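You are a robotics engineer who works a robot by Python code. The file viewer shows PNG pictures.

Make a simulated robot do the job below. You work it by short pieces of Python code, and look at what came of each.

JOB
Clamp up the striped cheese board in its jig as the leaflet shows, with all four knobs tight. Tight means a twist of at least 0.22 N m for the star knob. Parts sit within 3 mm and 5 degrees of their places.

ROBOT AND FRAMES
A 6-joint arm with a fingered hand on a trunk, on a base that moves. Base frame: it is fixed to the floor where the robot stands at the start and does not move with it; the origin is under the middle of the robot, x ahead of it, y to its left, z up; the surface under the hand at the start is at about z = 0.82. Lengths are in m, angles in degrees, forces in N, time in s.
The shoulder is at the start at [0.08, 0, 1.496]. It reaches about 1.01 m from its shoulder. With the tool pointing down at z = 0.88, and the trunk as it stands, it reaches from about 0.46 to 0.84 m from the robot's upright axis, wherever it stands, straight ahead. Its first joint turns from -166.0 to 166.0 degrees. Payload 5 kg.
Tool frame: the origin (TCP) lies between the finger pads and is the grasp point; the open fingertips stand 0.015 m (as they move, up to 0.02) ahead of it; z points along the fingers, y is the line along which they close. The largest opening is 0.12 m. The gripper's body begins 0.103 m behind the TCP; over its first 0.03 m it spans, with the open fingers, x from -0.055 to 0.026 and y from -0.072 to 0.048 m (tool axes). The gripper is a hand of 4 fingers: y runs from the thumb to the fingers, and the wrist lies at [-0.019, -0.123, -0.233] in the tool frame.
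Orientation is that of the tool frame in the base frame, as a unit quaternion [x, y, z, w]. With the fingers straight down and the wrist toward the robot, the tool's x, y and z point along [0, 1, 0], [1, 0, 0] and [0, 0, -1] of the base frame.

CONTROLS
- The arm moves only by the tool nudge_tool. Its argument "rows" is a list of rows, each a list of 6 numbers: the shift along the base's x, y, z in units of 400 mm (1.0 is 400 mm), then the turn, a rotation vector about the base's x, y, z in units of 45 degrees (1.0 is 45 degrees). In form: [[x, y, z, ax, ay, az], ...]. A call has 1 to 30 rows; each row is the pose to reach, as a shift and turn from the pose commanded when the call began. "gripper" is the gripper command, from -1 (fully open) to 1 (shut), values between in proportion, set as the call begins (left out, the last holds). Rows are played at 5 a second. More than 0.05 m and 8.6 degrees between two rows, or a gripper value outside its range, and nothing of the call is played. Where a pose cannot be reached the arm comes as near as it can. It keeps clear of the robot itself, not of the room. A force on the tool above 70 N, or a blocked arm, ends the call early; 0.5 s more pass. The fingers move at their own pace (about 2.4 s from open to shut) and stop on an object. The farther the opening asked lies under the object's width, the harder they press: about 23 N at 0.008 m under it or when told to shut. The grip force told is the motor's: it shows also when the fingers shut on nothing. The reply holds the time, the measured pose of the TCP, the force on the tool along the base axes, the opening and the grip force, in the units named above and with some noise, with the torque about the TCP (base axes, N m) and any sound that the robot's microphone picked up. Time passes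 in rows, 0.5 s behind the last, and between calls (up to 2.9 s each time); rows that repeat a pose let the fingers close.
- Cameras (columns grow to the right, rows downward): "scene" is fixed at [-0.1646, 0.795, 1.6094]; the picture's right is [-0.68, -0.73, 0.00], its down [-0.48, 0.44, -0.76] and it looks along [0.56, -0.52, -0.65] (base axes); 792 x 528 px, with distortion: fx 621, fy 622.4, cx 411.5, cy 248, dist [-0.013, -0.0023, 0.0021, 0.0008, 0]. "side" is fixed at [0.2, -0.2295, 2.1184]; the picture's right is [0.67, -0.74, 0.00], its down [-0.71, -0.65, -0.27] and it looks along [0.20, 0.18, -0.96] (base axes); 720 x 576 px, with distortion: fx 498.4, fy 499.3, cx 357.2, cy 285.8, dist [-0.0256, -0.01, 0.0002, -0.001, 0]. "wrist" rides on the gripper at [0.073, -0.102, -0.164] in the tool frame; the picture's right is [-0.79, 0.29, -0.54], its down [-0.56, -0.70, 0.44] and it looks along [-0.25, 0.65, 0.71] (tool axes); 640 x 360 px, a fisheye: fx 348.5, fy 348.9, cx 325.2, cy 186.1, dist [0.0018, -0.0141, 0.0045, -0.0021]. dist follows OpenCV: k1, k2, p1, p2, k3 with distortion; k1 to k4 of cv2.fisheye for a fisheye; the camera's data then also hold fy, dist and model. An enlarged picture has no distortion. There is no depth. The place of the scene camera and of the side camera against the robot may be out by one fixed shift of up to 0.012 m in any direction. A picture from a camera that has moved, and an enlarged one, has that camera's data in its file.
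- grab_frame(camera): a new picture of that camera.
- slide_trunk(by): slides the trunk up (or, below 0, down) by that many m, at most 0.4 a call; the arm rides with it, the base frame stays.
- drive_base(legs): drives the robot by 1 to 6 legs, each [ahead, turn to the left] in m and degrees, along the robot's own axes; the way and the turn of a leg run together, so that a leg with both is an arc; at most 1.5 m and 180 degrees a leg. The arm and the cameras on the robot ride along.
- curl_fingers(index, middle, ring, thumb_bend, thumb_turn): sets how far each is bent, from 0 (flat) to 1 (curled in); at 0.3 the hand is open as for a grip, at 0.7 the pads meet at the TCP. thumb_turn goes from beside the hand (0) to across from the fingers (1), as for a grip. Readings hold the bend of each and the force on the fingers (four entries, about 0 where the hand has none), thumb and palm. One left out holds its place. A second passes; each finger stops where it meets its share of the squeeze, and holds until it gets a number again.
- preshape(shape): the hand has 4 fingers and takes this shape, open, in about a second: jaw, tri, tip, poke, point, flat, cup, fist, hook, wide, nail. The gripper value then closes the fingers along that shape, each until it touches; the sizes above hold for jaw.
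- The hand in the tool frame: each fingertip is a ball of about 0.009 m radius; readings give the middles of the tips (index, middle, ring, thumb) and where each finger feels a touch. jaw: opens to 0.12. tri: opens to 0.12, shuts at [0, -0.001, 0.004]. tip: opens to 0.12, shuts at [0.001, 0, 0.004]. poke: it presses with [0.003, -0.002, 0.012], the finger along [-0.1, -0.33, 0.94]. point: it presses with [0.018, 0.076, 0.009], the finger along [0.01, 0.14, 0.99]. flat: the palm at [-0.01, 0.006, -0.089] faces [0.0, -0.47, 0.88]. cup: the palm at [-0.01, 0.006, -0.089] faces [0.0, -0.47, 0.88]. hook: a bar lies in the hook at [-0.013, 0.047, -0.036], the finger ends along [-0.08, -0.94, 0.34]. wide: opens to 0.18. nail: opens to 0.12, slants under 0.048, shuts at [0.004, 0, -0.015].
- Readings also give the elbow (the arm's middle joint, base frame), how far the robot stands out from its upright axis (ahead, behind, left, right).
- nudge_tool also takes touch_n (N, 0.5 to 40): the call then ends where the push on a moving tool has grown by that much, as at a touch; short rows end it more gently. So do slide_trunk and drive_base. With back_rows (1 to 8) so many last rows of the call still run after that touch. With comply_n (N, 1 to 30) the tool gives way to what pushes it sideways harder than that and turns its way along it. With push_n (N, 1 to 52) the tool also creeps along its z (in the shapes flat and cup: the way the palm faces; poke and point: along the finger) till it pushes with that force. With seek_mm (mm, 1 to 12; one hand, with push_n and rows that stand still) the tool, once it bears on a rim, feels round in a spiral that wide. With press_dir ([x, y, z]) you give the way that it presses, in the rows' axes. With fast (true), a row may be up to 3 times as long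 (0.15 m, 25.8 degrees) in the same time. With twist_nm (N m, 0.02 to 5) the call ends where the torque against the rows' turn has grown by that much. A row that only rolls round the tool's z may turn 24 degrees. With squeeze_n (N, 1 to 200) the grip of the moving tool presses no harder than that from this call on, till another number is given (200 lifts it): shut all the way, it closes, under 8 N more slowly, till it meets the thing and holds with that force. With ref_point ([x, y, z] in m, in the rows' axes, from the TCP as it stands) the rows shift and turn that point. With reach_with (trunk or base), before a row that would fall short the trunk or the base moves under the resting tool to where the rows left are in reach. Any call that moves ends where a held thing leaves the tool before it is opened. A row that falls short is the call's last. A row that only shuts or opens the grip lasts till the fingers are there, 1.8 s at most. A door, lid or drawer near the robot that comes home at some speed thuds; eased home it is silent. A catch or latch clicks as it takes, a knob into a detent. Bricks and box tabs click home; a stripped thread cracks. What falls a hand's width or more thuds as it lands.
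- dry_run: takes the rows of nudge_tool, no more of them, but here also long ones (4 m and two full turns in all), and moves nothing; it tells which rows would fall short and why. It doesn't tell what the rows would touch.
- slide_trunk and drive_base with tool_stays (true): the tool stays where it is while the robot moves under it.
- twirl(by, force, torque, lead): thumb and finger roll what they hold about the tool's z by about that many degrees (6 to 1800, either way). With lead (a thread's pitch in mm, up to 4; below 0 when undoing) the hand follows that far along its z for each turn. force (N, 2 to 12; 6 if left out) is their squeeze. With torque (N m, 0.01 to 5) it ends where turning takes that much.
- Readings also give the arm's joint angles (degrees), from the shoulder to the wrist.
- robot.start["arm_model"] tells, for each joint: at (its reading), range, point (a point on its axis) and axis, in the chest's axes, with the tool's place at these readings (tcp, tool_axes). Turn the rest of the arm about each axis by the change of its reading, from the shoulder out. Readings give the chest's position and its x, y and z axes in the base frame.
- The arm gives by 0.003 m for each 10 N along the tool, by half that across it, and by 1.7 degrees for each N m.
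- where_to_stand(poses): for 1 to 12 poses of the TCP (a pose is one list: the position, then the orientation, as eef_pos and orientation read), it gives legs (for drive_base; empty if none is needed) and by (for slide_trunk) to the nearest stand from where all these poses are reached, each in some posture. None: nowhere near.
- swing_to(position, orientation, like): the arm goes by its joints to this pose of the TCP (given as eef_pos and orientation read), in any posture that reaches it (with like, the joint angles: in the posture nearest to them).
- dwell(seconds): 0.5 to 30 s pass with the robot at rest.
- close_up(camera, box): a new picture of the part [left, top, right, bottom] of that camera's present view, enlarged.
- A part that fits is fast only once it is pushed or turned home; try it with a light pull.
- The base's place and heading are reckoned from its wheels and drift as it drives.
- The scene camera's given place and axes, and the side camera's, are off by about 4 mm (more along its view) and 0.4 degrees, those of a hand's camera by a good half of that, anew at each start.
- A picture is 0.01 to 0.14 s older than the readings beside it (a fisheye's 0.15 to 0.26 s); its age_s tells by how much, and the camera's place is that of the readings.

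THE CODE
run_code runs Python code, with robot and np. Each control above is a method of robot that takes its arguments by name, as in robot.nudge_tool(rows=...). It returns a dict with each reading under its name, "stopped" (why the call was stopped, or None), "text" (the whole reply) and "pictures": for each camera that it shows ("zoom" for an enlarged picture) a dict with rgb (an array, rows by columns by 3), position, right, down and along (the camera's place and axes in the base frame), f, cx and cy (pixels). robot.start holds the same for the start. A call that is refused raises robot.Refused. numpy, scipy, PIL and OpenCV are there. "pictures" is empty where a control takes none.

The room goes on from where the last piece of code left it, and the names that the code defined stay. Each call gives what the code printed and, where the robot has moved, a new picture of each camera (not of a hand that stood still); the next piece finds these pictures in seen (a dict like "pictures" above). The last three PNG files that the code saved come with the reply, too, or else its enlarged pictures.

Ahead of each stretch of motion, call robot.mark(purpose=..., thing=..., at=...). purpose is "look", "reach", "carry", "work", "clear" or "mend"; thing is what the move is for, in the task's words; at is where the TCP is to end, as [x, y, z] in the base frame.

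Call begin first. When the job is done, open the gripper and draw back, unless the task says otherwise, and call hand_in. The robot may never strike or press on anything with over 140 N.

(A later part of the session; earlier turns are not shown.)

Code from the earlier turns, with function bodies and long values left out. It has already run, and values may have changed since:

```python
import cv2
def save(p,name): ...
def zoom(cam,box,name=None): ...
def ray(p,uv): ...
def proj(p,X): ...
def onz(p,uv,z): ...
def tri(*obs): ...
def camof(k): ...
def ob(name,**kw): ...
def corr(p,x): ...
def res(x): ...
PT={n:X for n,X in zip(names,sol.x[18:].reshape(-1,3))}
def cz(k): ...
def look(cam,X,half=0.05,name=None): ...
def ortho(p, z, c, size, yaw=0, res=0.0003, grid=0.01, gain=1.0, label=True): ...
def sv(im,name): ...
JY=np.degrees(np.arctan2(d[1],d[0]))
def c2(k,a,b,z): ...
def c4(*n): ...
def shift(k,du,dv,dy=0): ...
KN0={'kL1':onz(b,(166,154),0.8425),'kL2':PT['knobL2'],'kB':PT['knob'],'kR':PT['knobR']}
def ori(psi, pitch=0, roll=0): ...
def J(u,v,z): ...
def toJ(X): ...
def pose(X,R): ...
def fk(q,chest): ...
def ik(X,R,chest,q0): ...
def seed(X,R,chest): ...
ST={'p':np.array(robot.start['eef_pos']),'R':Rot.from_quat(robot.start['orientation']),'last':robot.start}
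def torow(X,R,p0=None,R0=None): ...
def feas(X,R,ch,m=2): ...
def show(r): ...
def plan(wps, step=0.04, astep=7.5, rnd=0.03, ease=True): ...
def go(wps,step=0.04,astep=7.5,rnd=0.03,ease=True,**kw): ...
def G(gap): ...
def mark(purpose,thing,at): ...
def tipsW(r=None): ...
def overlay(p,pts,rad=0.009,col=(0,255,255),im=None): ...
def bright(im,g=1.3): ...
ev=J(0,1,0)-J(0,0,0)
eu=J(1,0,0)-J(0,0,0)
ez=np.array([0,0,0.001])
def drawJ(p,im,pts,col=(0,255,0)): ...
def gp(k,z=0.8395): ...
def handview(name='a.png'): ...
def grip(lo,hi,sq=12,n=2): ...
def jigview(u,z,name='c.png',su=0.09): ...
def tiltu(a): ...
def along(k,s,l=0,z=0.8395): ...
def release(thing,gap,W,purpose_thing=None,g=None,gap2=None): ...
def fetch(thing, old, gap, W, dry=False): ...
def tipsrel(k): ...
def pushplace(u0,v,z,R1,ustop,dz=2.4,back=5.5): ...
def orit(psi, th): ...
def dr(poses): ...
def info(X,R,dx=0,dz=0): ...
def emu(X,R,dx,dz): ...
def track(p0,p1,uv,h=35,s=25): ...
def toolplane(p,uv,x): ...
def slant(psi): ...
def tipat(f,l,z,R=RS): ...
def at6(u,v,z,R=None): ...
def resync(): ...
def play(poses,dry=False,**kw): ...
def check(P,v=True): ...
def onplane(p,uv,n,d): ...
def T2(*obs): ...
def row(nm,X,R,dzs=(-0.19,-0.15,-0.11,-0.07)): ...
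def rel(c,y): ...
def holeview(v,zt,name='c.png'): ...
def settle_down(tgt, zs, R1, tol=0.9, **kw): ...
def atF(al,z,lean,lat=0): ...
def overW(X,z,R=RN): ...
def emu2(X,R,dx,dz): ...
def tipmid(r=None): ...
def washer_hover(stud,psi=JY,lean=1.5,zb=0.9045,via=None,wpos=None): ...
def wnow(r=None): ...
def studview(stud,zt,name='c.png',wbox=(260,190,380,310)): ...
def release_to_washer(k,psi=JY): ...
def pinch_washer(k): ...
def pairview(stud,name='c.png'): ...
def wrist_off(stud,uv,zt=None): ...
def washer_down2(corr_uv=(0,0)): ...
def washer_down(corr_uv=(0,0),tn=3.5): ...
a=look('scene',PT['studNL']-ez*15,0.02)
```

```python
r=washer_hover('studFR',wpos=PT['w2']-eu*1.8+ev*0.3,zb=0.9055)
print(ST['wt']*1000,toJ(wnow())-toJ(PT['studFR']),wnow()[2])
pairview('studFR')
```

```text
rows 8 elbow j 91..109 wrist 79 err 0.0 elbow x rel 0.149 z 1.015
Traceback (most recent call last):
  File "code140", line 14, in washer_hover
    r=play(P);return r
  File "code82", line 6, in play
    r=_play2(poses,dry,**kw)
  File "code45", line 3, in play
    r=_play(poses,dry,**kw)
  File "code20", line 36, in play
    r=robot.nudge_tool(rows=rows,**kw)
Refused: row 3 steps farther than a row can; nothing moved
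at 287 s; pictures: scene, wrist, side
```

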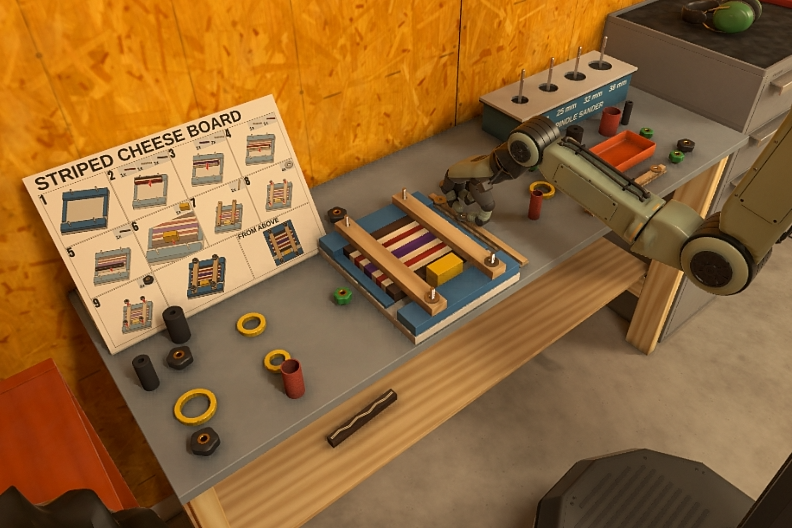

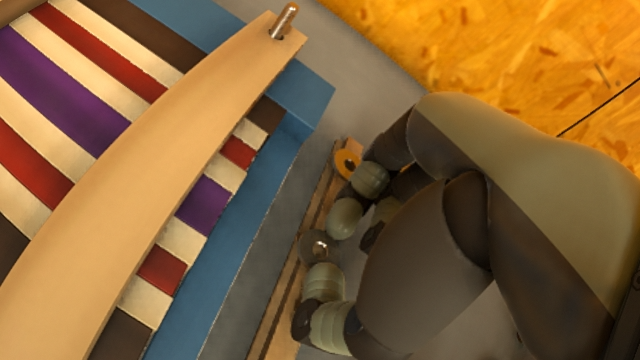

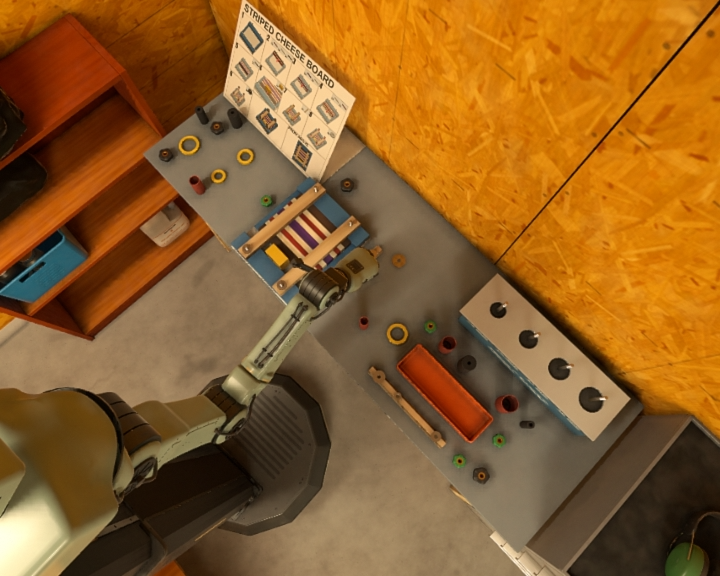

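```python
def washer_hover(stud,psi=JY,lean=1.5,zb=0.9055,wpos=None):
    resync();p0=ST['p'].copy();R0=ST['R']
    ST['wt']=R0.inv().apply(np.array([wpos[0],wpos[1],0.8316])-p0)
    R1=orit(psi,lean);S=PT[stud]
    h=np.array([S[0],S[1],zb])-R1.apply(ST['wt'])
    mark('carry','washer',h-ez*27)
    P=[(p0+ez*4,R0),(p0+ez*12,R0)]
    sp=ST['p'];ST['p']=p0+ez*12
    top=h[2]+0.011
    P+=plan([(np.array([p0[0],p0[1],top]),R0),(np.array([h[0],h[1],top]),R1),(h+ez*3,R1)],step=0.035,rnd=0.02)+[(h,R1)]
    ST['p']=sp
    check(P);t=dr(P)
    if not t.startswith('every'): print(t);return None
    r=play(P);return r
r=washer_hover('studFR',wpos=PT['w2']-eu*1.8+ev*0.3)
print(ST['wt']*1000,toJ(wnow())-toJ(PT['studFR']),wnow()[2])
pairview('studFR')
```

```text
rows 10 elbow j 91..109 wrist 79 err 0.0 elbow x rel 0.149 z 1.015
t 289.1 stop: None pos [0.5715 0.1198 0.8994] dcmd [-1.4  0.6 -2. ] [-0.4  0.1 -0. ] F [0.9, -0.6, 0.6] T [0.02, 0.02, -0.01] gap 0.0167 grip 3.0 ff [3.4, 0.0, 0.1, 0.0, 3.4, 0.1]
    {'touch': [[0.0077, 0.0108, -0.0057], None, None, [0.0076, -0.016, -0.007]], "joints allow a turn about the tool's z of": [110.0, -120.0]}
[ 5.9591 -3.3202 -4.1632] [-1.4678  0.5125] 0.9034311351676287
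0.8995 [261.1 325.6]
0.877 [126.7 404.6]
0.9054 [300.2 302.6]
at 289 s; pictures: scene, wrist, side, c.png
```

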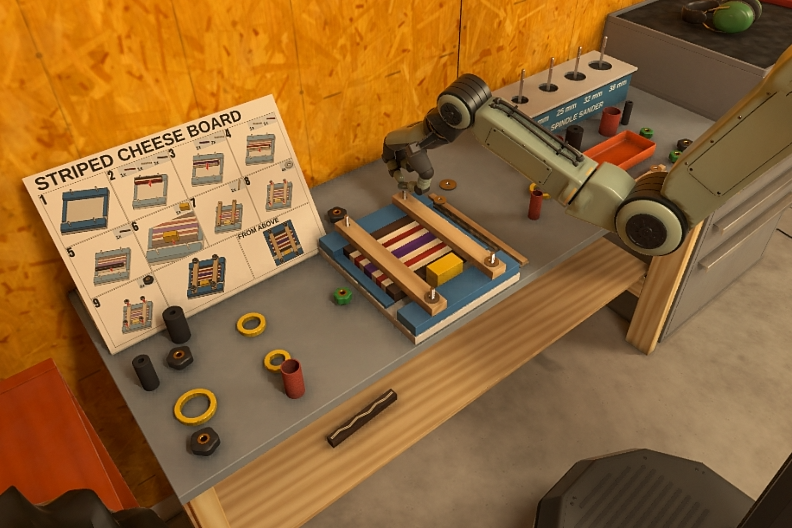

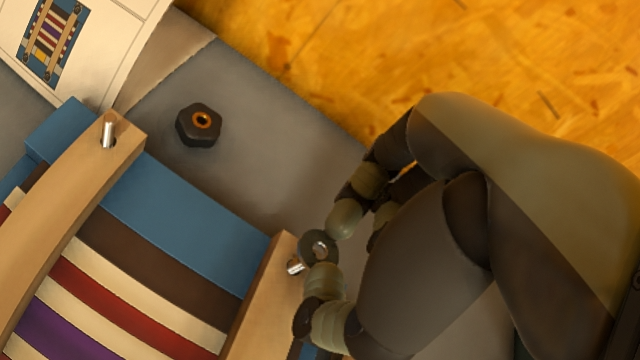

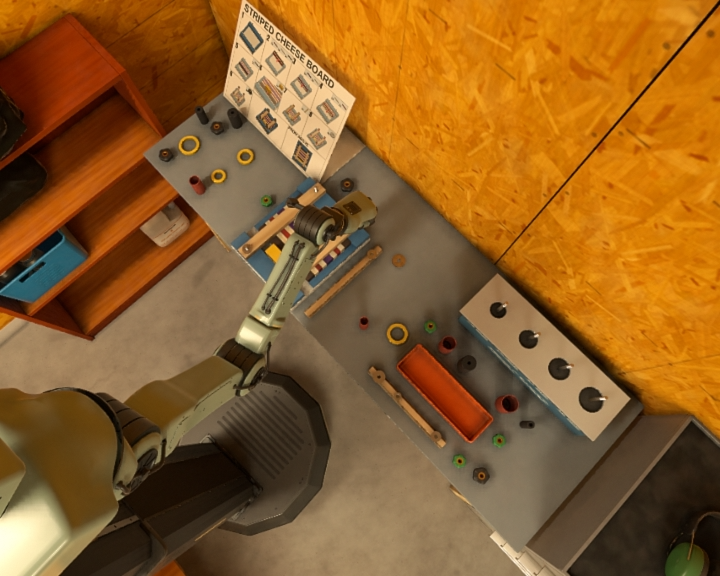

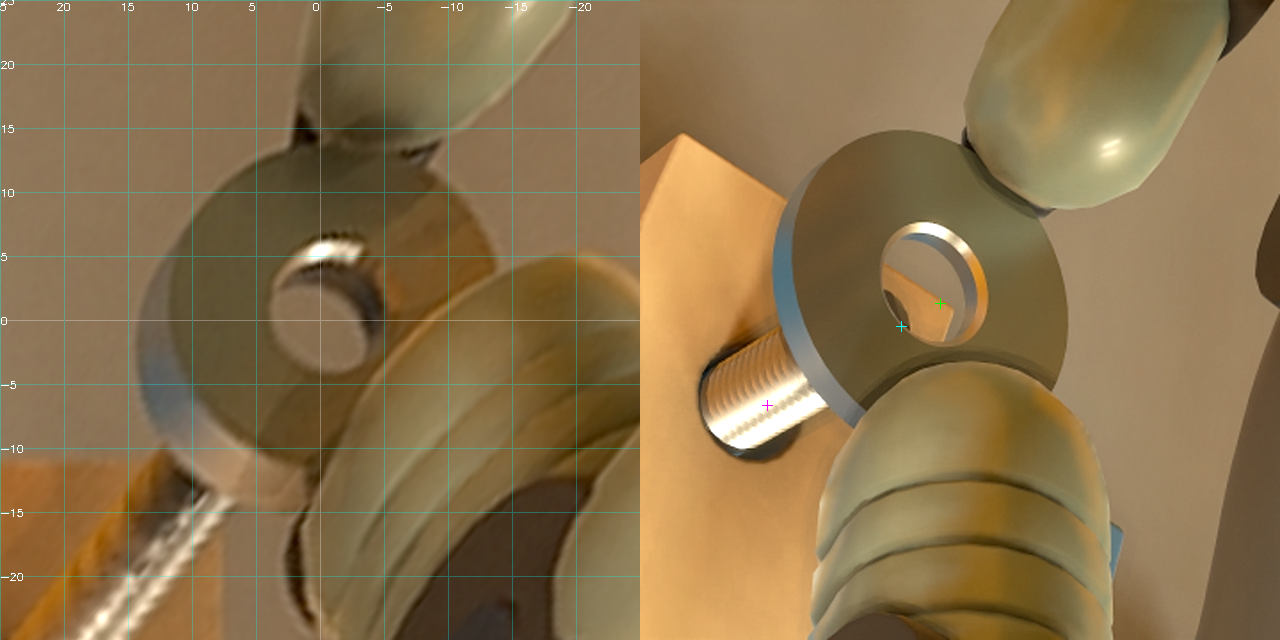

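```python
def washer_down2(corr_uv=(0,0),tn=3.2):
    resync();p0=ST['p'].copy()+eu*corr_uv[0]+ev*corr_uv[1];R1=ST['R']
    zb=(wnow()[2]-0.0008)*1000;rem=zb-877.0;top=zb-899.5
    ds=list(np.arange(1.5,top+6,1.6));ds+=list(np.arange(ds[-1]+3,rem-2.5,4.5))+[rem-1.5,rem,rem+1.2,rem+2.4]
    r=play([(p0-ez*d,R1) for d in ds],touch_n=tn)
    print('washer underside',wnow()[2]-0.0008);return r
r=washer_down2((-0.3,0))
pairview('studFR')
```

```text
t 291.3 stop: stopped in row 8: the force on the tool changed by as much as was asked; the commanded pose now lies on the row's line, as far along as the tool got pos [0.5719 0.1185 0.8863] dcmd [0. 0. 0.] [ 0.1 -0.1  0.2] F [-1.2, 0.5, 1.5] T [-0.03, 0.01, 0.0] gap 0.016 grip 3.4 ff [3.1, 0.1, 0.0, 0.0, 4.0, 0.0]
    {'touch': [[0.009, 0.0102, -0.0054], None, None, [0.0064, -0.0152, -0.0076]], "joints allow a turn about the tool's z of": [100.0, -120.0], 'stopped in row 8': "the force on the tool changed by as much as was asked; the commanded pose now lies on the row's line, as far along as the tool got"}
washer underside 0.8895350254471643
0.8995 [342.2 250.3]
0.877 [194.5 339.5]
0.8923 [292.5 280.3]
at 291 s; pictures: scene, wrist, side, c.png
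```

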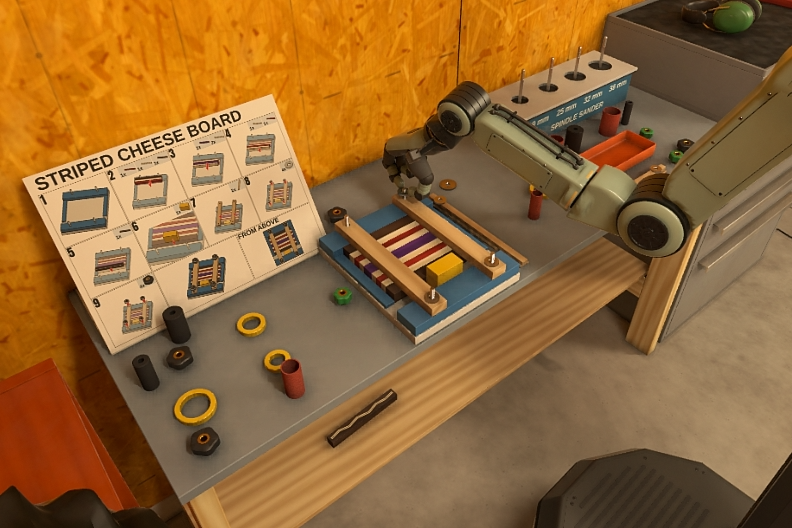

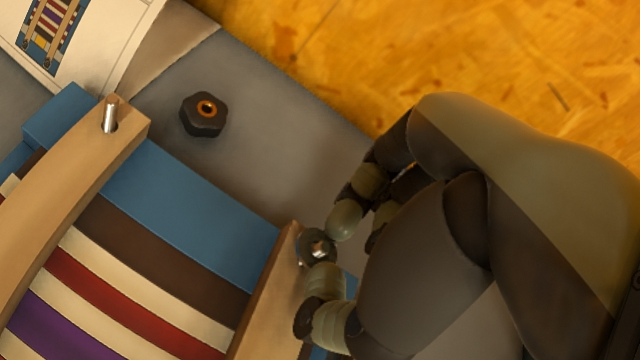

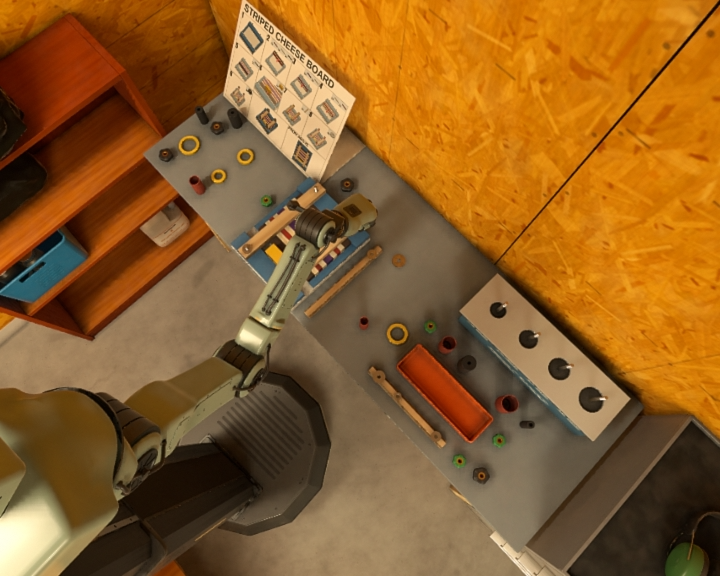

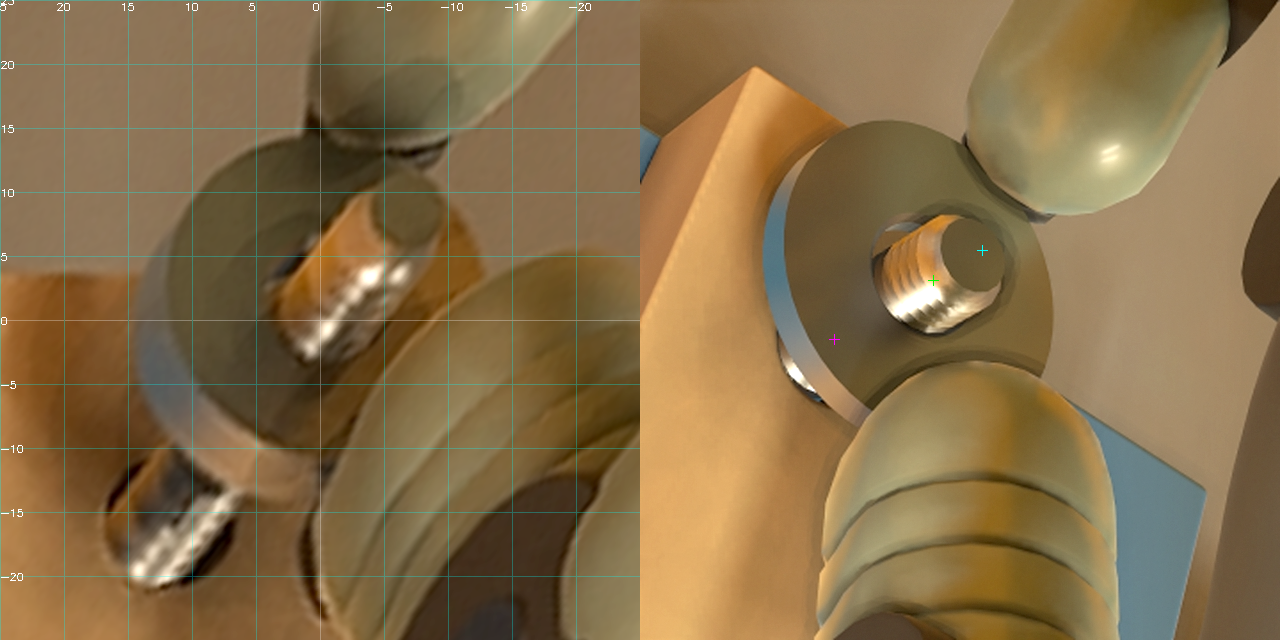

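```python
r=washer_down((-1.1,0.3),tn=4)
if wnow()[2]-0.0012<0.8800:
    r=release_to_washer('w1')
    if r: r=pinch_washer('w1')
a=look('scene',PT['studFR']-ez*15,0.02);sv(bright(a['rgb']),'a.png')
```

```text
t 293.5 stop: stopped in row 7: the force on the tool changed by as much as was asked; the commanded pose now lies on the row's line, as far along as the tool got pos [0.5698 0.1184 0.8725] dcmd [0. 0. 0.] [ 0.   0.  -0.1] F [0.3, -0.1, 0.6] T [0.03, 0.01, -0.01] gap 0.0161 grip 3.3 ff [4.3, 0.1, 0.0, 0.0, 4.0, 0.0]
    {'touch': [[0.0097, 0.0101, -0.0063], None, None, [0.0069, -0.0144, -0.0077]], "joints allow a turn about the tool's z of": [100.0, -120.0], 'stopped in row 7': "the force on the tool changed by as much as was asked; the commanded pose now lies on the row's line, as far along as the tool got"}
washer underside 0.8753352164590648
t 295.4 stop: None pos [0.5695 0.1183 0.873 ] dcmd [-0.3 -0.1 -0.3] [0. 0. 0.] F [0.1, -0.5, 1.0] T [0.01, -0.02, 0.03] gap 0.0371 grip 0.0 ff [0.0, 0.0, 0.0, 0.0, 0.6, 0.0]
    {'touch': [None, None, None, [0.0023, -0.0309, -0.0057]], "joints allow a turn about the tool's z of": [100.0, -120.0]}
rows 7 elbow j 89..97 wrist 76 err 0.0 elbow x rel 0.216 z 1.032
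t 297.3 stop: None pos [0.5588 0.0344 0.8417] dcmd [0.9 0.7 1.4] [ 0.2  0.2 -0.3] F [0.1, 0.7, 0.4] T [0.01, -0.02, 0.01] gap 0.0364 grip 0.0 ff [0.1, 0.0, 0.1, 0.1, 0.0, 0.0]
    {"joints allow a turn about the tool's z of": [110.0, -110.0]}
[[ 28.6873  -0.0284   0.8572]
 [-27.1323   1.2923   0.8578]]
t 299.1 stop: stopped in row 6: the force on the tool changed by as much as was asked; the commanded pose now lies on the row's line, as far along as the tool got pos [0.5577 0.0328 0.8262] dcmd [0. 0. 0.] [-0.2 -0.2  0.1] F [-1.4, 0.6, 0.8] T [0.01, 0.02, 0.01] gap 0.0367 grip 0.0 ff [0.1, 0.0, 0.0, 0.0, 0.3, 0.0]
    {'touch': [None, None, None, [0.0028, -0.0287, -0.0077]], "joints allow a turn about the tool's z of": [110.0, -110.0], 'stopped in row 6': "the force on the tool changed by as much as was asked; the commanded pose now lies on the row's line, as far along as the tool got"}
[[ 28.7036  -0.9114   0.841 ]
 [-27.9569  -1.5782   0.8422]]
t 300.2 stop: None pos [0.5584 0.0351 0.8271] dcmd [0. 0. 0.] [ 0.1 -0.  -0. ] F [0.9, 0.4, 4.9] T [-0.01, 0.01, 0.02] gap 0.0187 grip 4.4 ff [4.2, 0.0, 0.0, 0.0, 2.6, 0.0]
    {'mean force': [0.65, -0.17, 3.35], 'touch': [[0.0062, 0.0119, -0.0054], None, None, [0.004, -0.0164, -0.0069]], "joints allow a turn about the tool's z of": [110.0, -110.0]}
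[[ 18.5964   2.5154   0.8413]
 [-19.8464   0.1182   0.8423]]
at 300 s; pictures: scene, wrist, side, b.png, a.png
```

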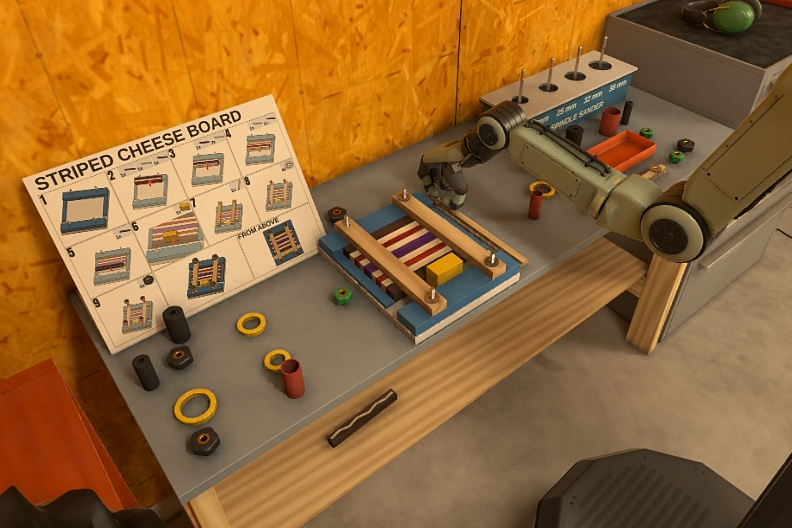

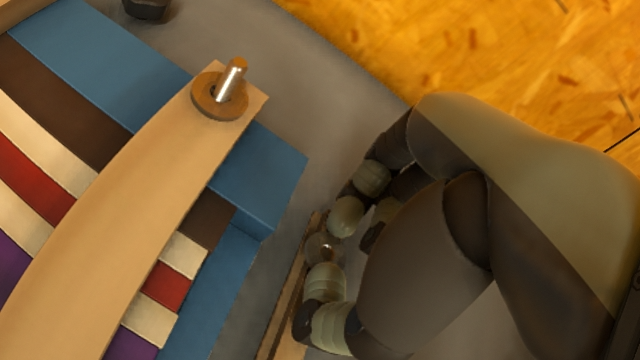

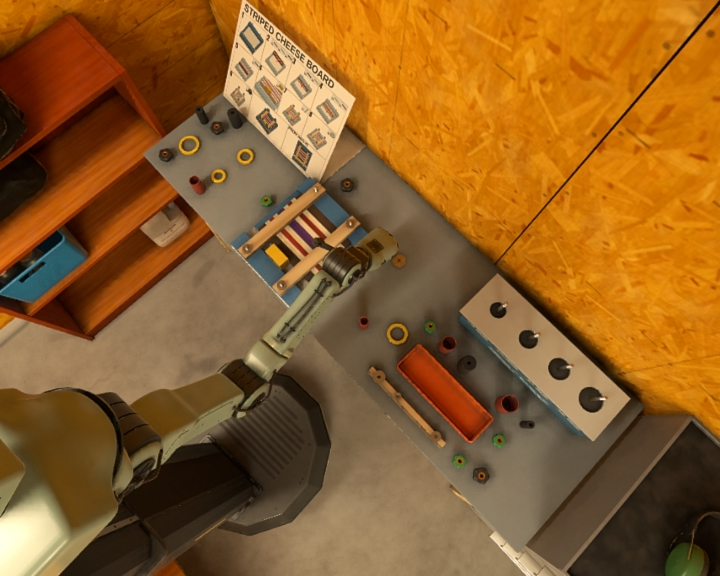

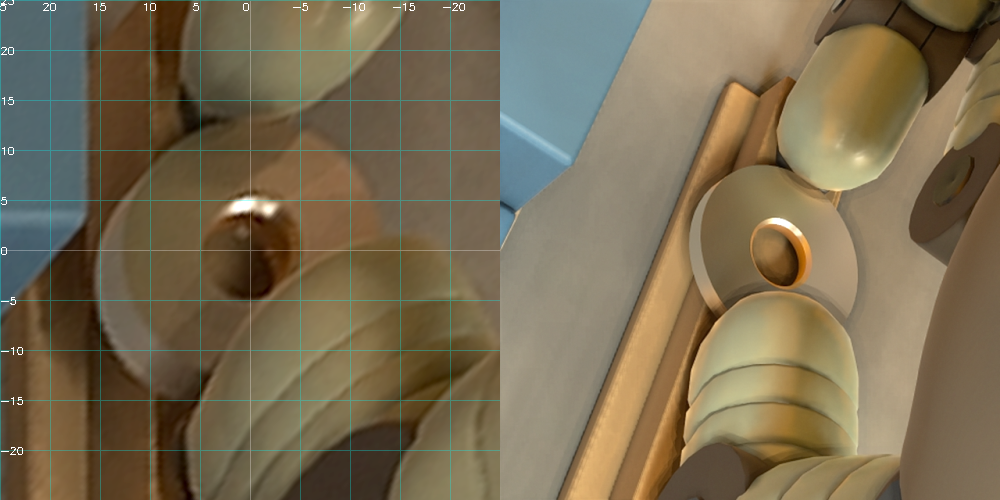

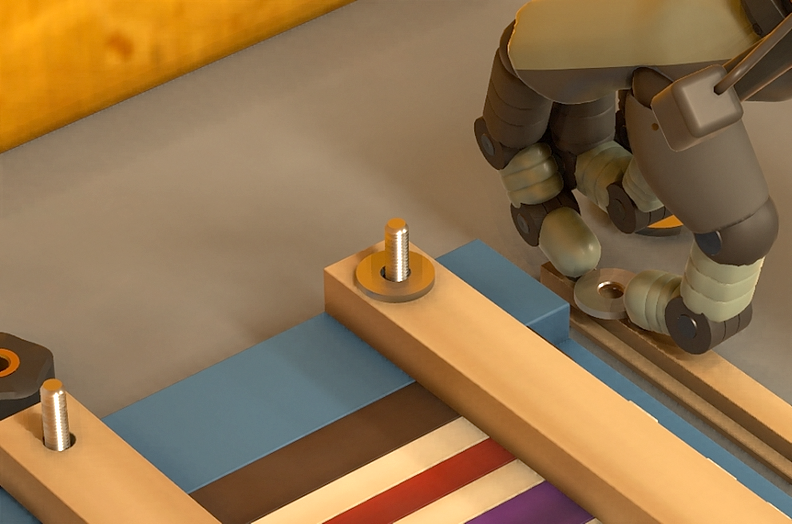

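```python
r=washer_hover('studFL',wpos=PT['w1']+eu*0.3-ev*0.1)
print(ST['wt']*1000,toJ(wnow())-toJ(PT['studFL']),wnow()[2])
pairview('studFL')
```

```text
rows 13 elbow j 79..97 wrist 76 err 0.0 elbow x rel 0.216 z 1.032
t 303.1 stop: None pos [0.5814 0.2593 0.8974] dcmd [ 0.2 -0.7 -3.6] [0.1 0.3 0.2] F [0.3, 0.3, 0.2] T [-0.01, 0.01, 0.06] gap 0.018 grip 5.2 ff [4.3, 0.0, 0.1, 0.1, 4.2, 0.0]
    {'touch': [[0.0039, 0.0111, -0.0075], None, None, [0.0046, -0.0149, -0.0074]], "joints allow a turn about the tool's z of": [70.0, -110.0]}
[ 1.059  -1.3483 -4.5353] [ 0.2386 -0.7432] 0.9019079844294468
0.8995 [303.9 338.2]
0.877 [170.3 415.5]
0.9039 [332.6 321.6]
at 303 s; pictures: scene, wrist, side, c.png
```

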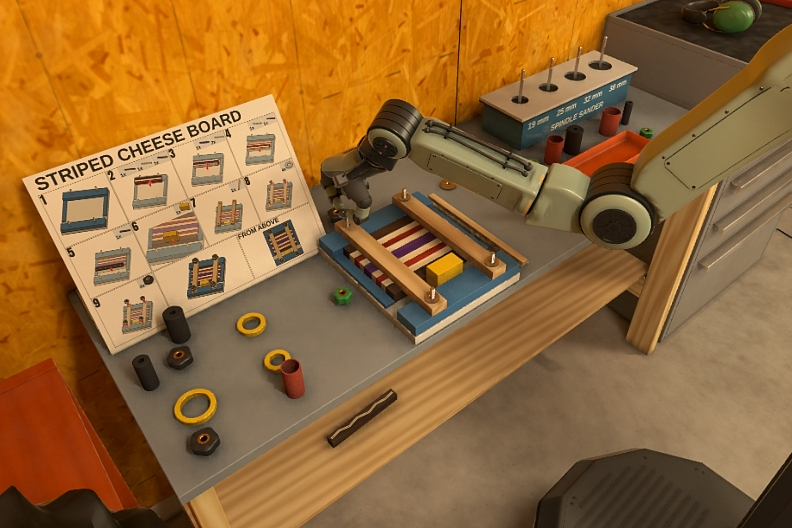

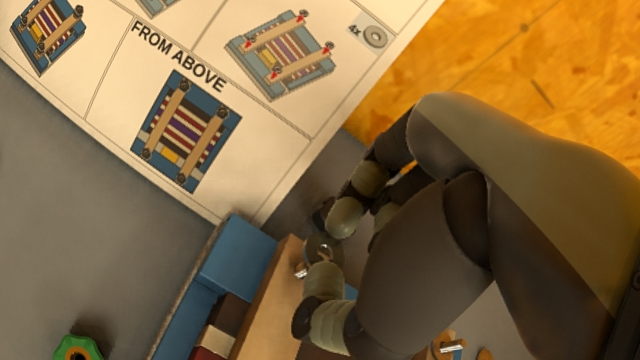

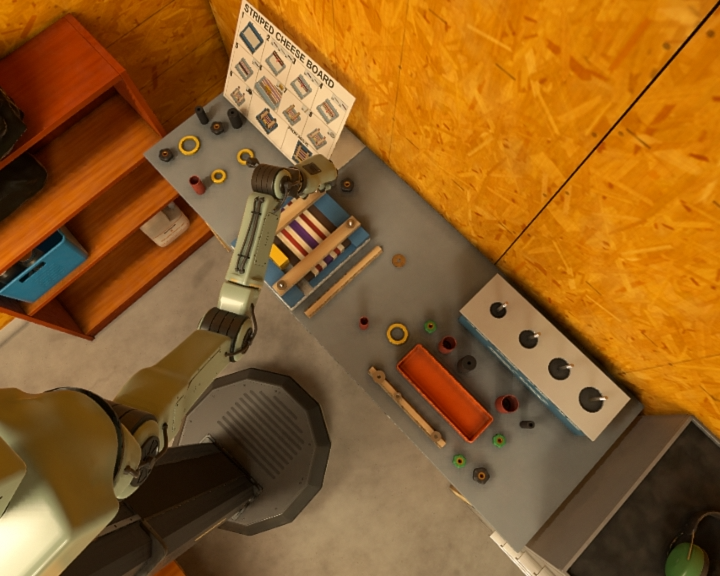

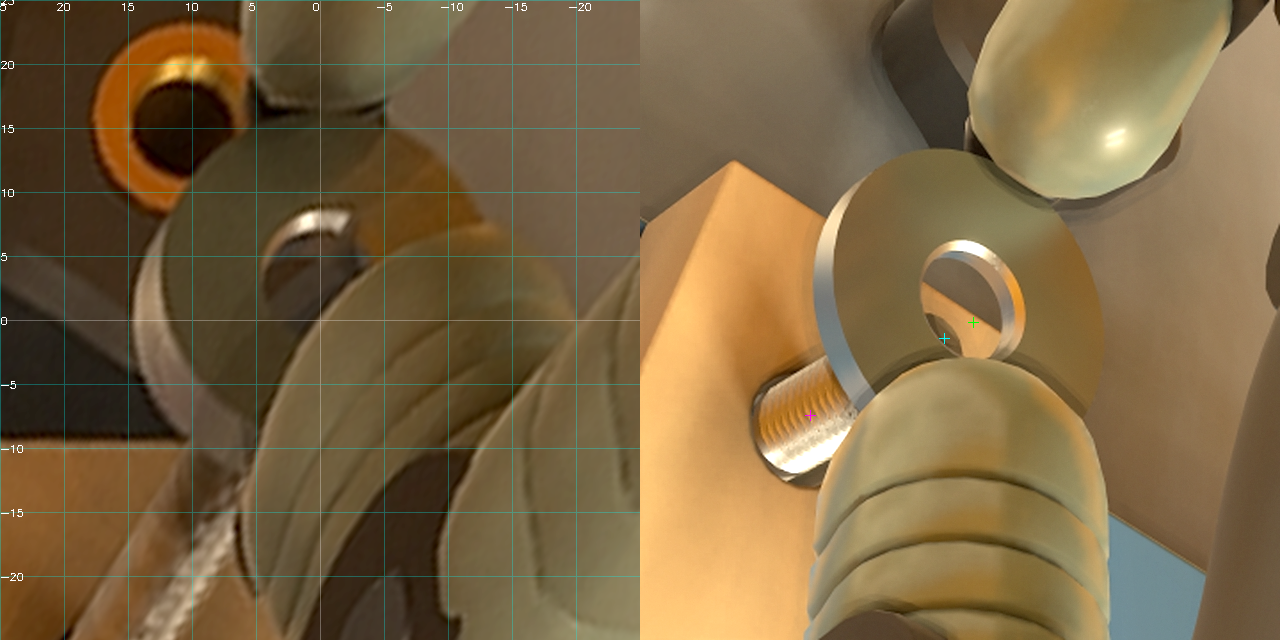

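```python
resync();p0=ST['p'].copy();R1=ST['R']
t2=p0-eu*2.3-ev*0.25
r=play([(t2-ez*d,R1) for d in (0.3,1.5,3,4.5,6,7.5,9.5)],touch_n=3)
print(toJ(wnow())-toJ(PT['studFL']),wnow()[2])
pairview('studFL')
```

```text
t 304.9 stop: None pos [0.5794 0.2588 0.8898] dcmd [ 0.3 -0.4  1.9] [0. 0. 0.] F [1.8, -0.7, 0.5] T [0.01, 0.02, -0.04] gap 0.0182 grip 4.8 ff [5.6, 0.0, 0.1, 0.0, 3.6, 0.1]
    {'touch': [[0.0038, 0.0123, -0.007], None, None, [0.0031, -0.0144, -0.0073]], "joints allow a turn about the tool's z of": [70.0, -110.0]}
[-1.7203 -1.3858] 0.8943079844294468
0.8995 [360.  294.4]
0.877 [217.  378.3]
0.8963 [338.4 307.1]
at 305 s; pictures: scene, wrist, side, c.png
```

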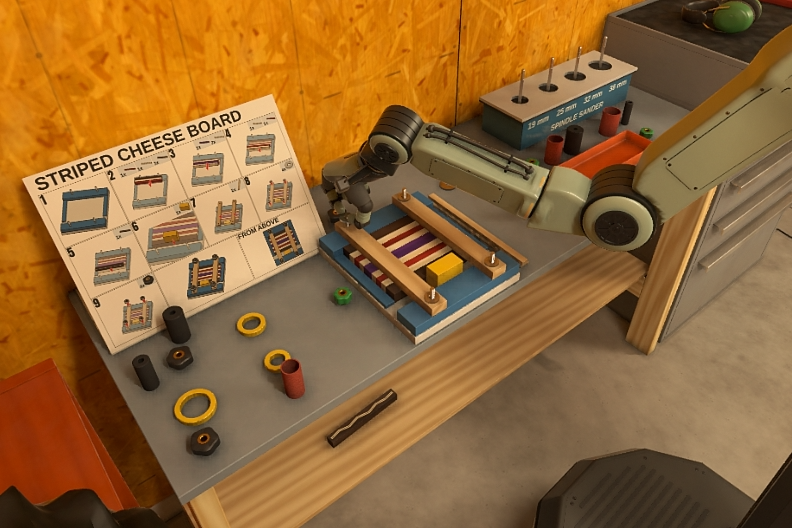

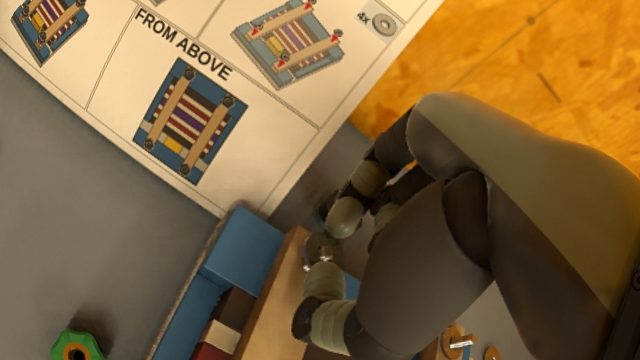

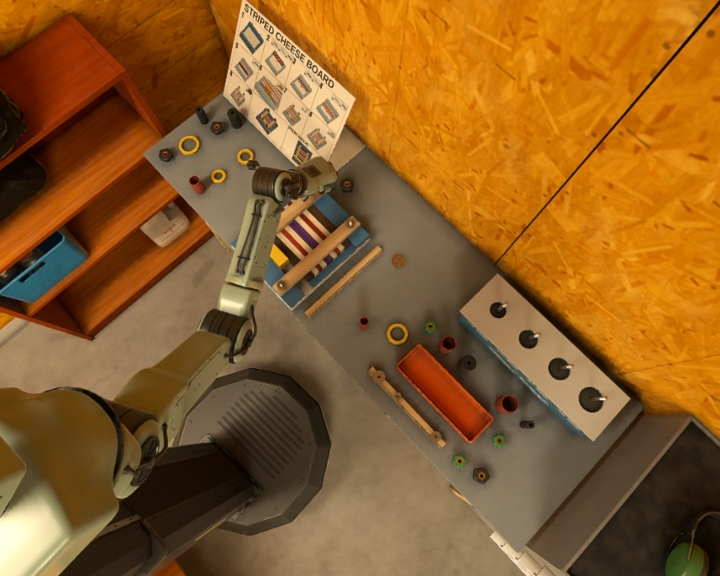

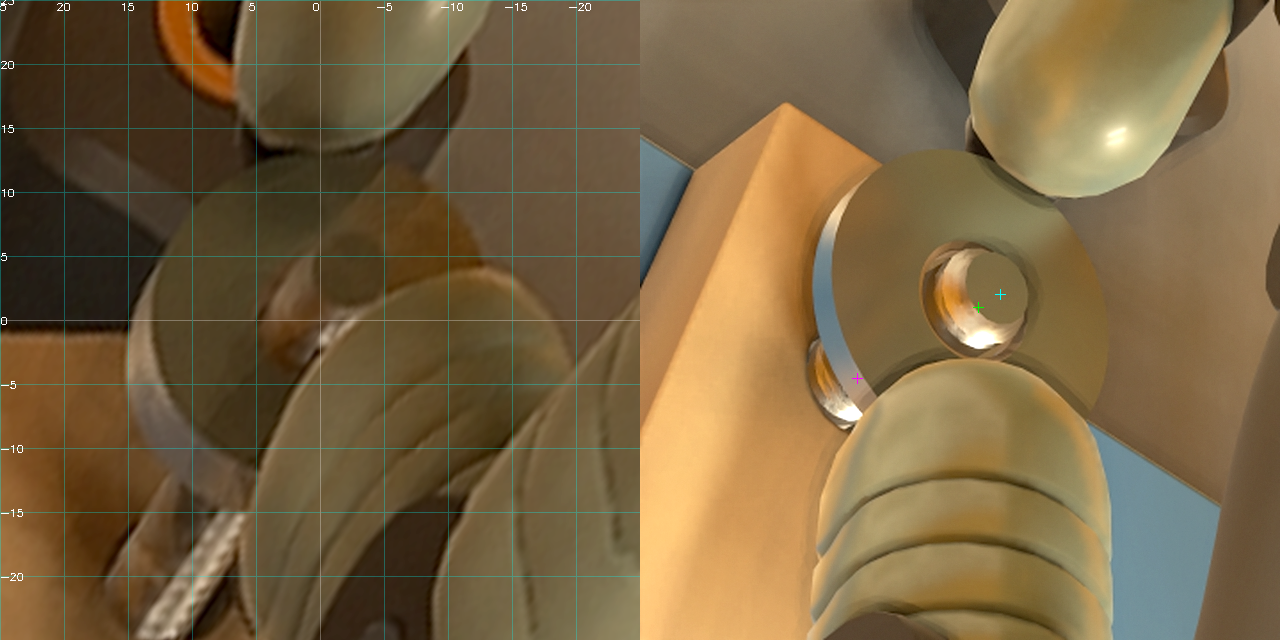

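```python
r=washer_down((0.7,0),tn=4)
rows=[]
for k in ('kB','kL1','kL2','kR'):
    X=KN0[k]
    rows.append(np.vstack([ortho(look(cam,X,0.04),0.8425,X,(0.07,0.07),0,res=0.00018,gain=1.6,grid=0.01) for cam in('side','scene')]))
sv(np.hstack(rows),'b.png')
```

```text
t 306.7 stop: None pos [0.5808 0.2599 0.8714] dcmd [ 0.7  1.2 -0.1] [ 0.1 -0.1  0. ] F [-0.6, 0.1, 4.0] T [0.02, 0.01, 0.01] gap 0.0186 grip 4.8 ff [6.0, 0.0, 0.1, 0.1, 6.0, 0.0]
    {'touch': [[0.0041, 0.0121, -0.0065], None, None, [0.0037, -0.0139, -0.0067]], "joints allow a turn about the tool's z of": [70.0, -100.0]}
washer underside 0.8747075396863401
at 307 s; pictures: scene, wrist, side, b.png
```

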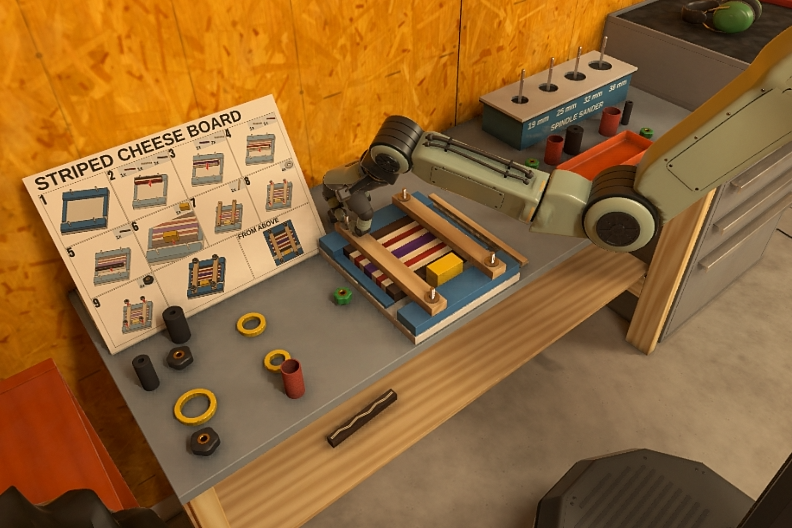

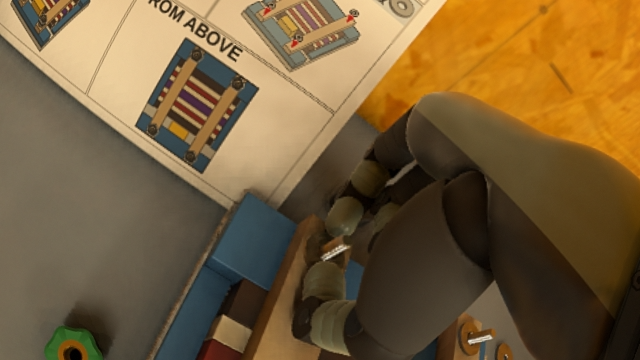

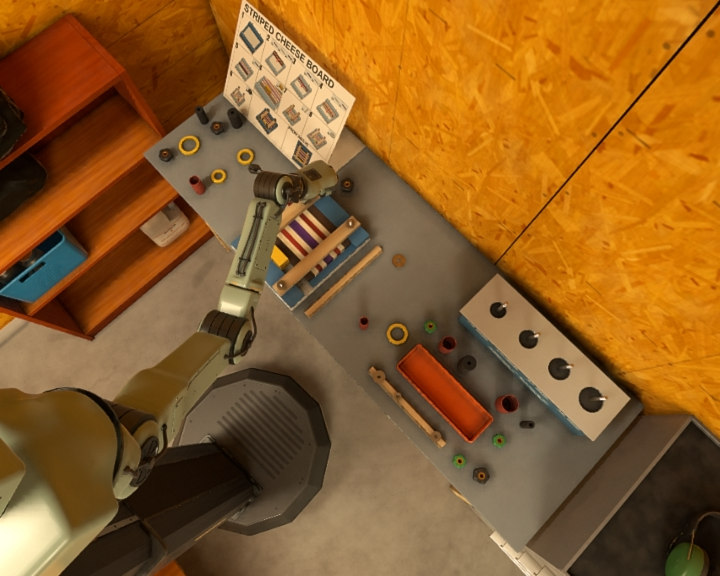

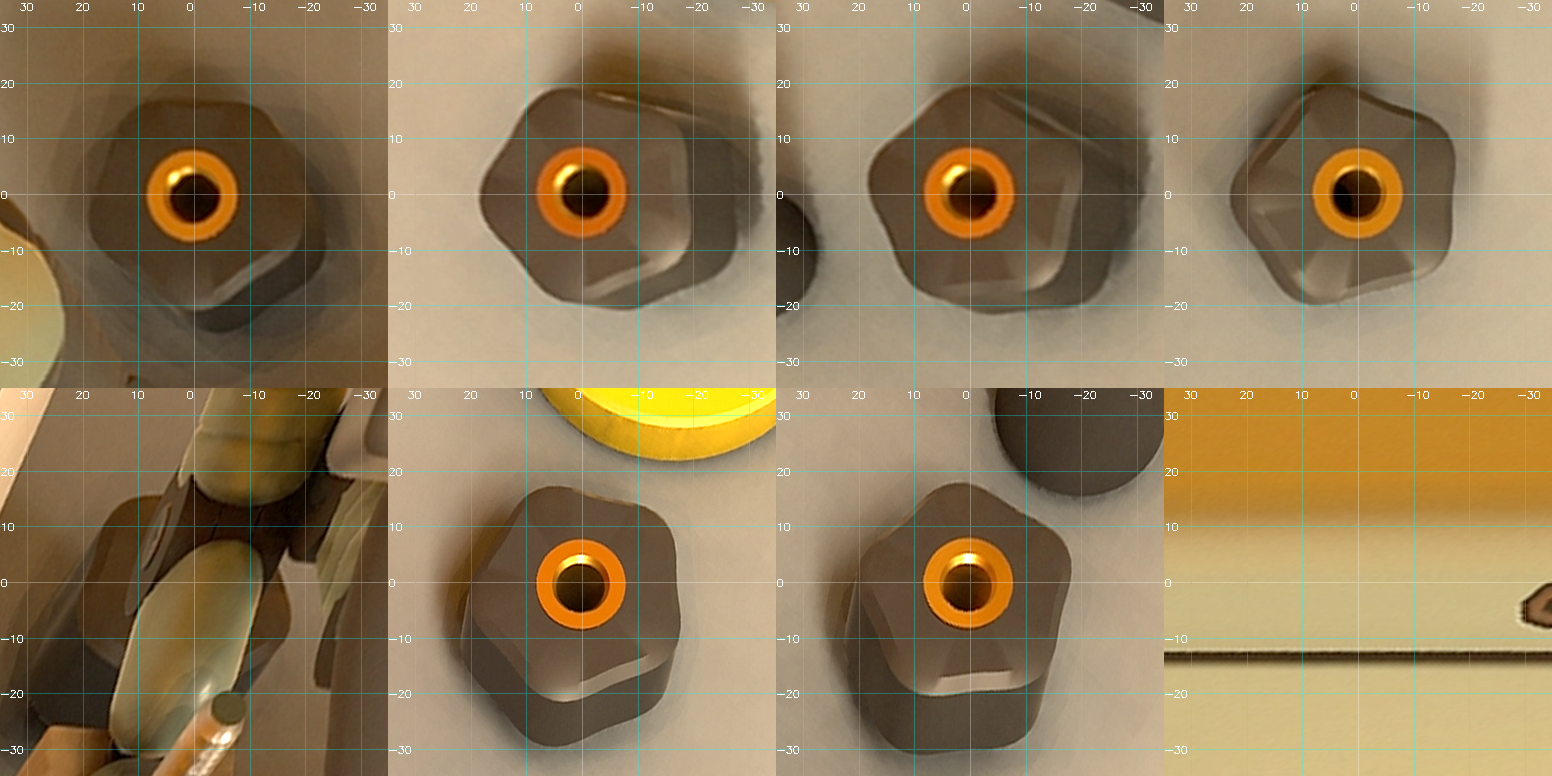

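```python
KF={'kB':1.0,'kL1':55.0,'kL2':44.0,'kR':-20.0}   # heading at which the index meets a flat
resync();p0=ST['p'].copy();R0=ST['R']
def knobpose(k,z,psi=None,sh=-0.0016):
    psi=KF[k] if psi is None else psi
    R=orit(psi,1.2);a=np.radians(psi)
    return np.array([KN0[k][0]+sh*np.cos(a),KN0[k][1]+sh*np.sin(a),z]),R
g,RK=knobpose('kB',0.840)
print(dr([(p0+ez*40,R0),(g+ez*70,RK),(g,RK)]));check([(g,RK)])
mark('clear','washer',p0+ez*36)
r=play([(p0+ez*0.8,R0),(p0+ez*1.6,R0)],gripper=G(0.036))
mark('reach','star knob',g)
r=go([(p0+ez*42,R0),(g+ez*70,RK)],step=0.03,rnd=0.016)
r=robot.preshape(shape='tip');show(r)
resync();p0=ST['p'].copy();h=g+ez*22
r=play([(p0+(h-p0)*s,RK) for s in (0.03,0.1,0.2,0.35,0.55,0.75,0.92,1.0)],gripper=G(0.046))
print(rel(KN0['kB'],KF['kB'])[[0,3]])
a=look('scene',KN0['kB']+[-0.02,0,0.015],0.04); sv(overlay(a,tipsW()[[0,3]],im=bright(a['rgb'])),'a.png')
b=zoom('wrist',[230,170,410,350]); sv(bright(b['rgb']),'b.png')
```

```text
every row is in reach
rows 1 elbow j 51..51 wrist 53 err 0.0 elbow x rel 0.342 z 1.117
t 308.4 stop: None pos [0.5797 0.2602 0.8721] dcmd [-1.1  0.3 -0.9] [-0.2  0.1 -0.2] F [-0.6, 0.2, 0.1] T [0.01, 0.01, 0.0] gap 0.041 grip 0.1 ff [0.0, 0.1, 0.0, 0.1, 0.7, 0.1]
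    {'touch': [None, None, None, [0.0026, -0.0323, -0.0069]], "joints allow a turn about the tool's z of": [70.0, -100.0]}
t 310.1 stop: None pos [0.6614 0.2236 0.9097] dcmd [-0.2 -0.7 -0.3] [-0.3 -0.1 -0. ] F [-0.7, 0.1, 0.6] T [-0.02, 0.01, 0.03] gap 0.0375 grip 0.0 ff [0.1, 0.0, 0.1, 0.1, 0.0, 0.1]
    {"joints allow a turn about the tool's z of": [50.0, -70.0]}
t 311.0 stop: None pos [0.6613 0.2236 0.9096] dcmd [-0.3 -0.7 -0.4] [-0.3 -0.3 -0. ] F [-0.5, 0.1, -0.9] T [0.02, -0.01, 0.0] gap 0.1093 grip 0.0 ff [0.1, 0.1, 0.0, 0.0, 0.1, 0.0]
t 313.1 stop: None pos [0.6614 0.2246 0.8621] dcmd [-0.2  0.3  0.1] [-0.1  0.1 -0. ] F [-0.4, 0.8, -0.1] T [0.0, 0.0, 0.02] gap 0.0472 grip 0.1 ff [0.0, 0.1, 0.0, 0.0, 0.1, 0.0]
    {"joints allow a turn about the tool's z of": [40.0, -60.0]}
[[ 28.6789   0.291    0.8582]
 [-34.4454   0.1234   0.8589]]
at 313 s; pictures: scene, wrist, side, a.png, b.png
```

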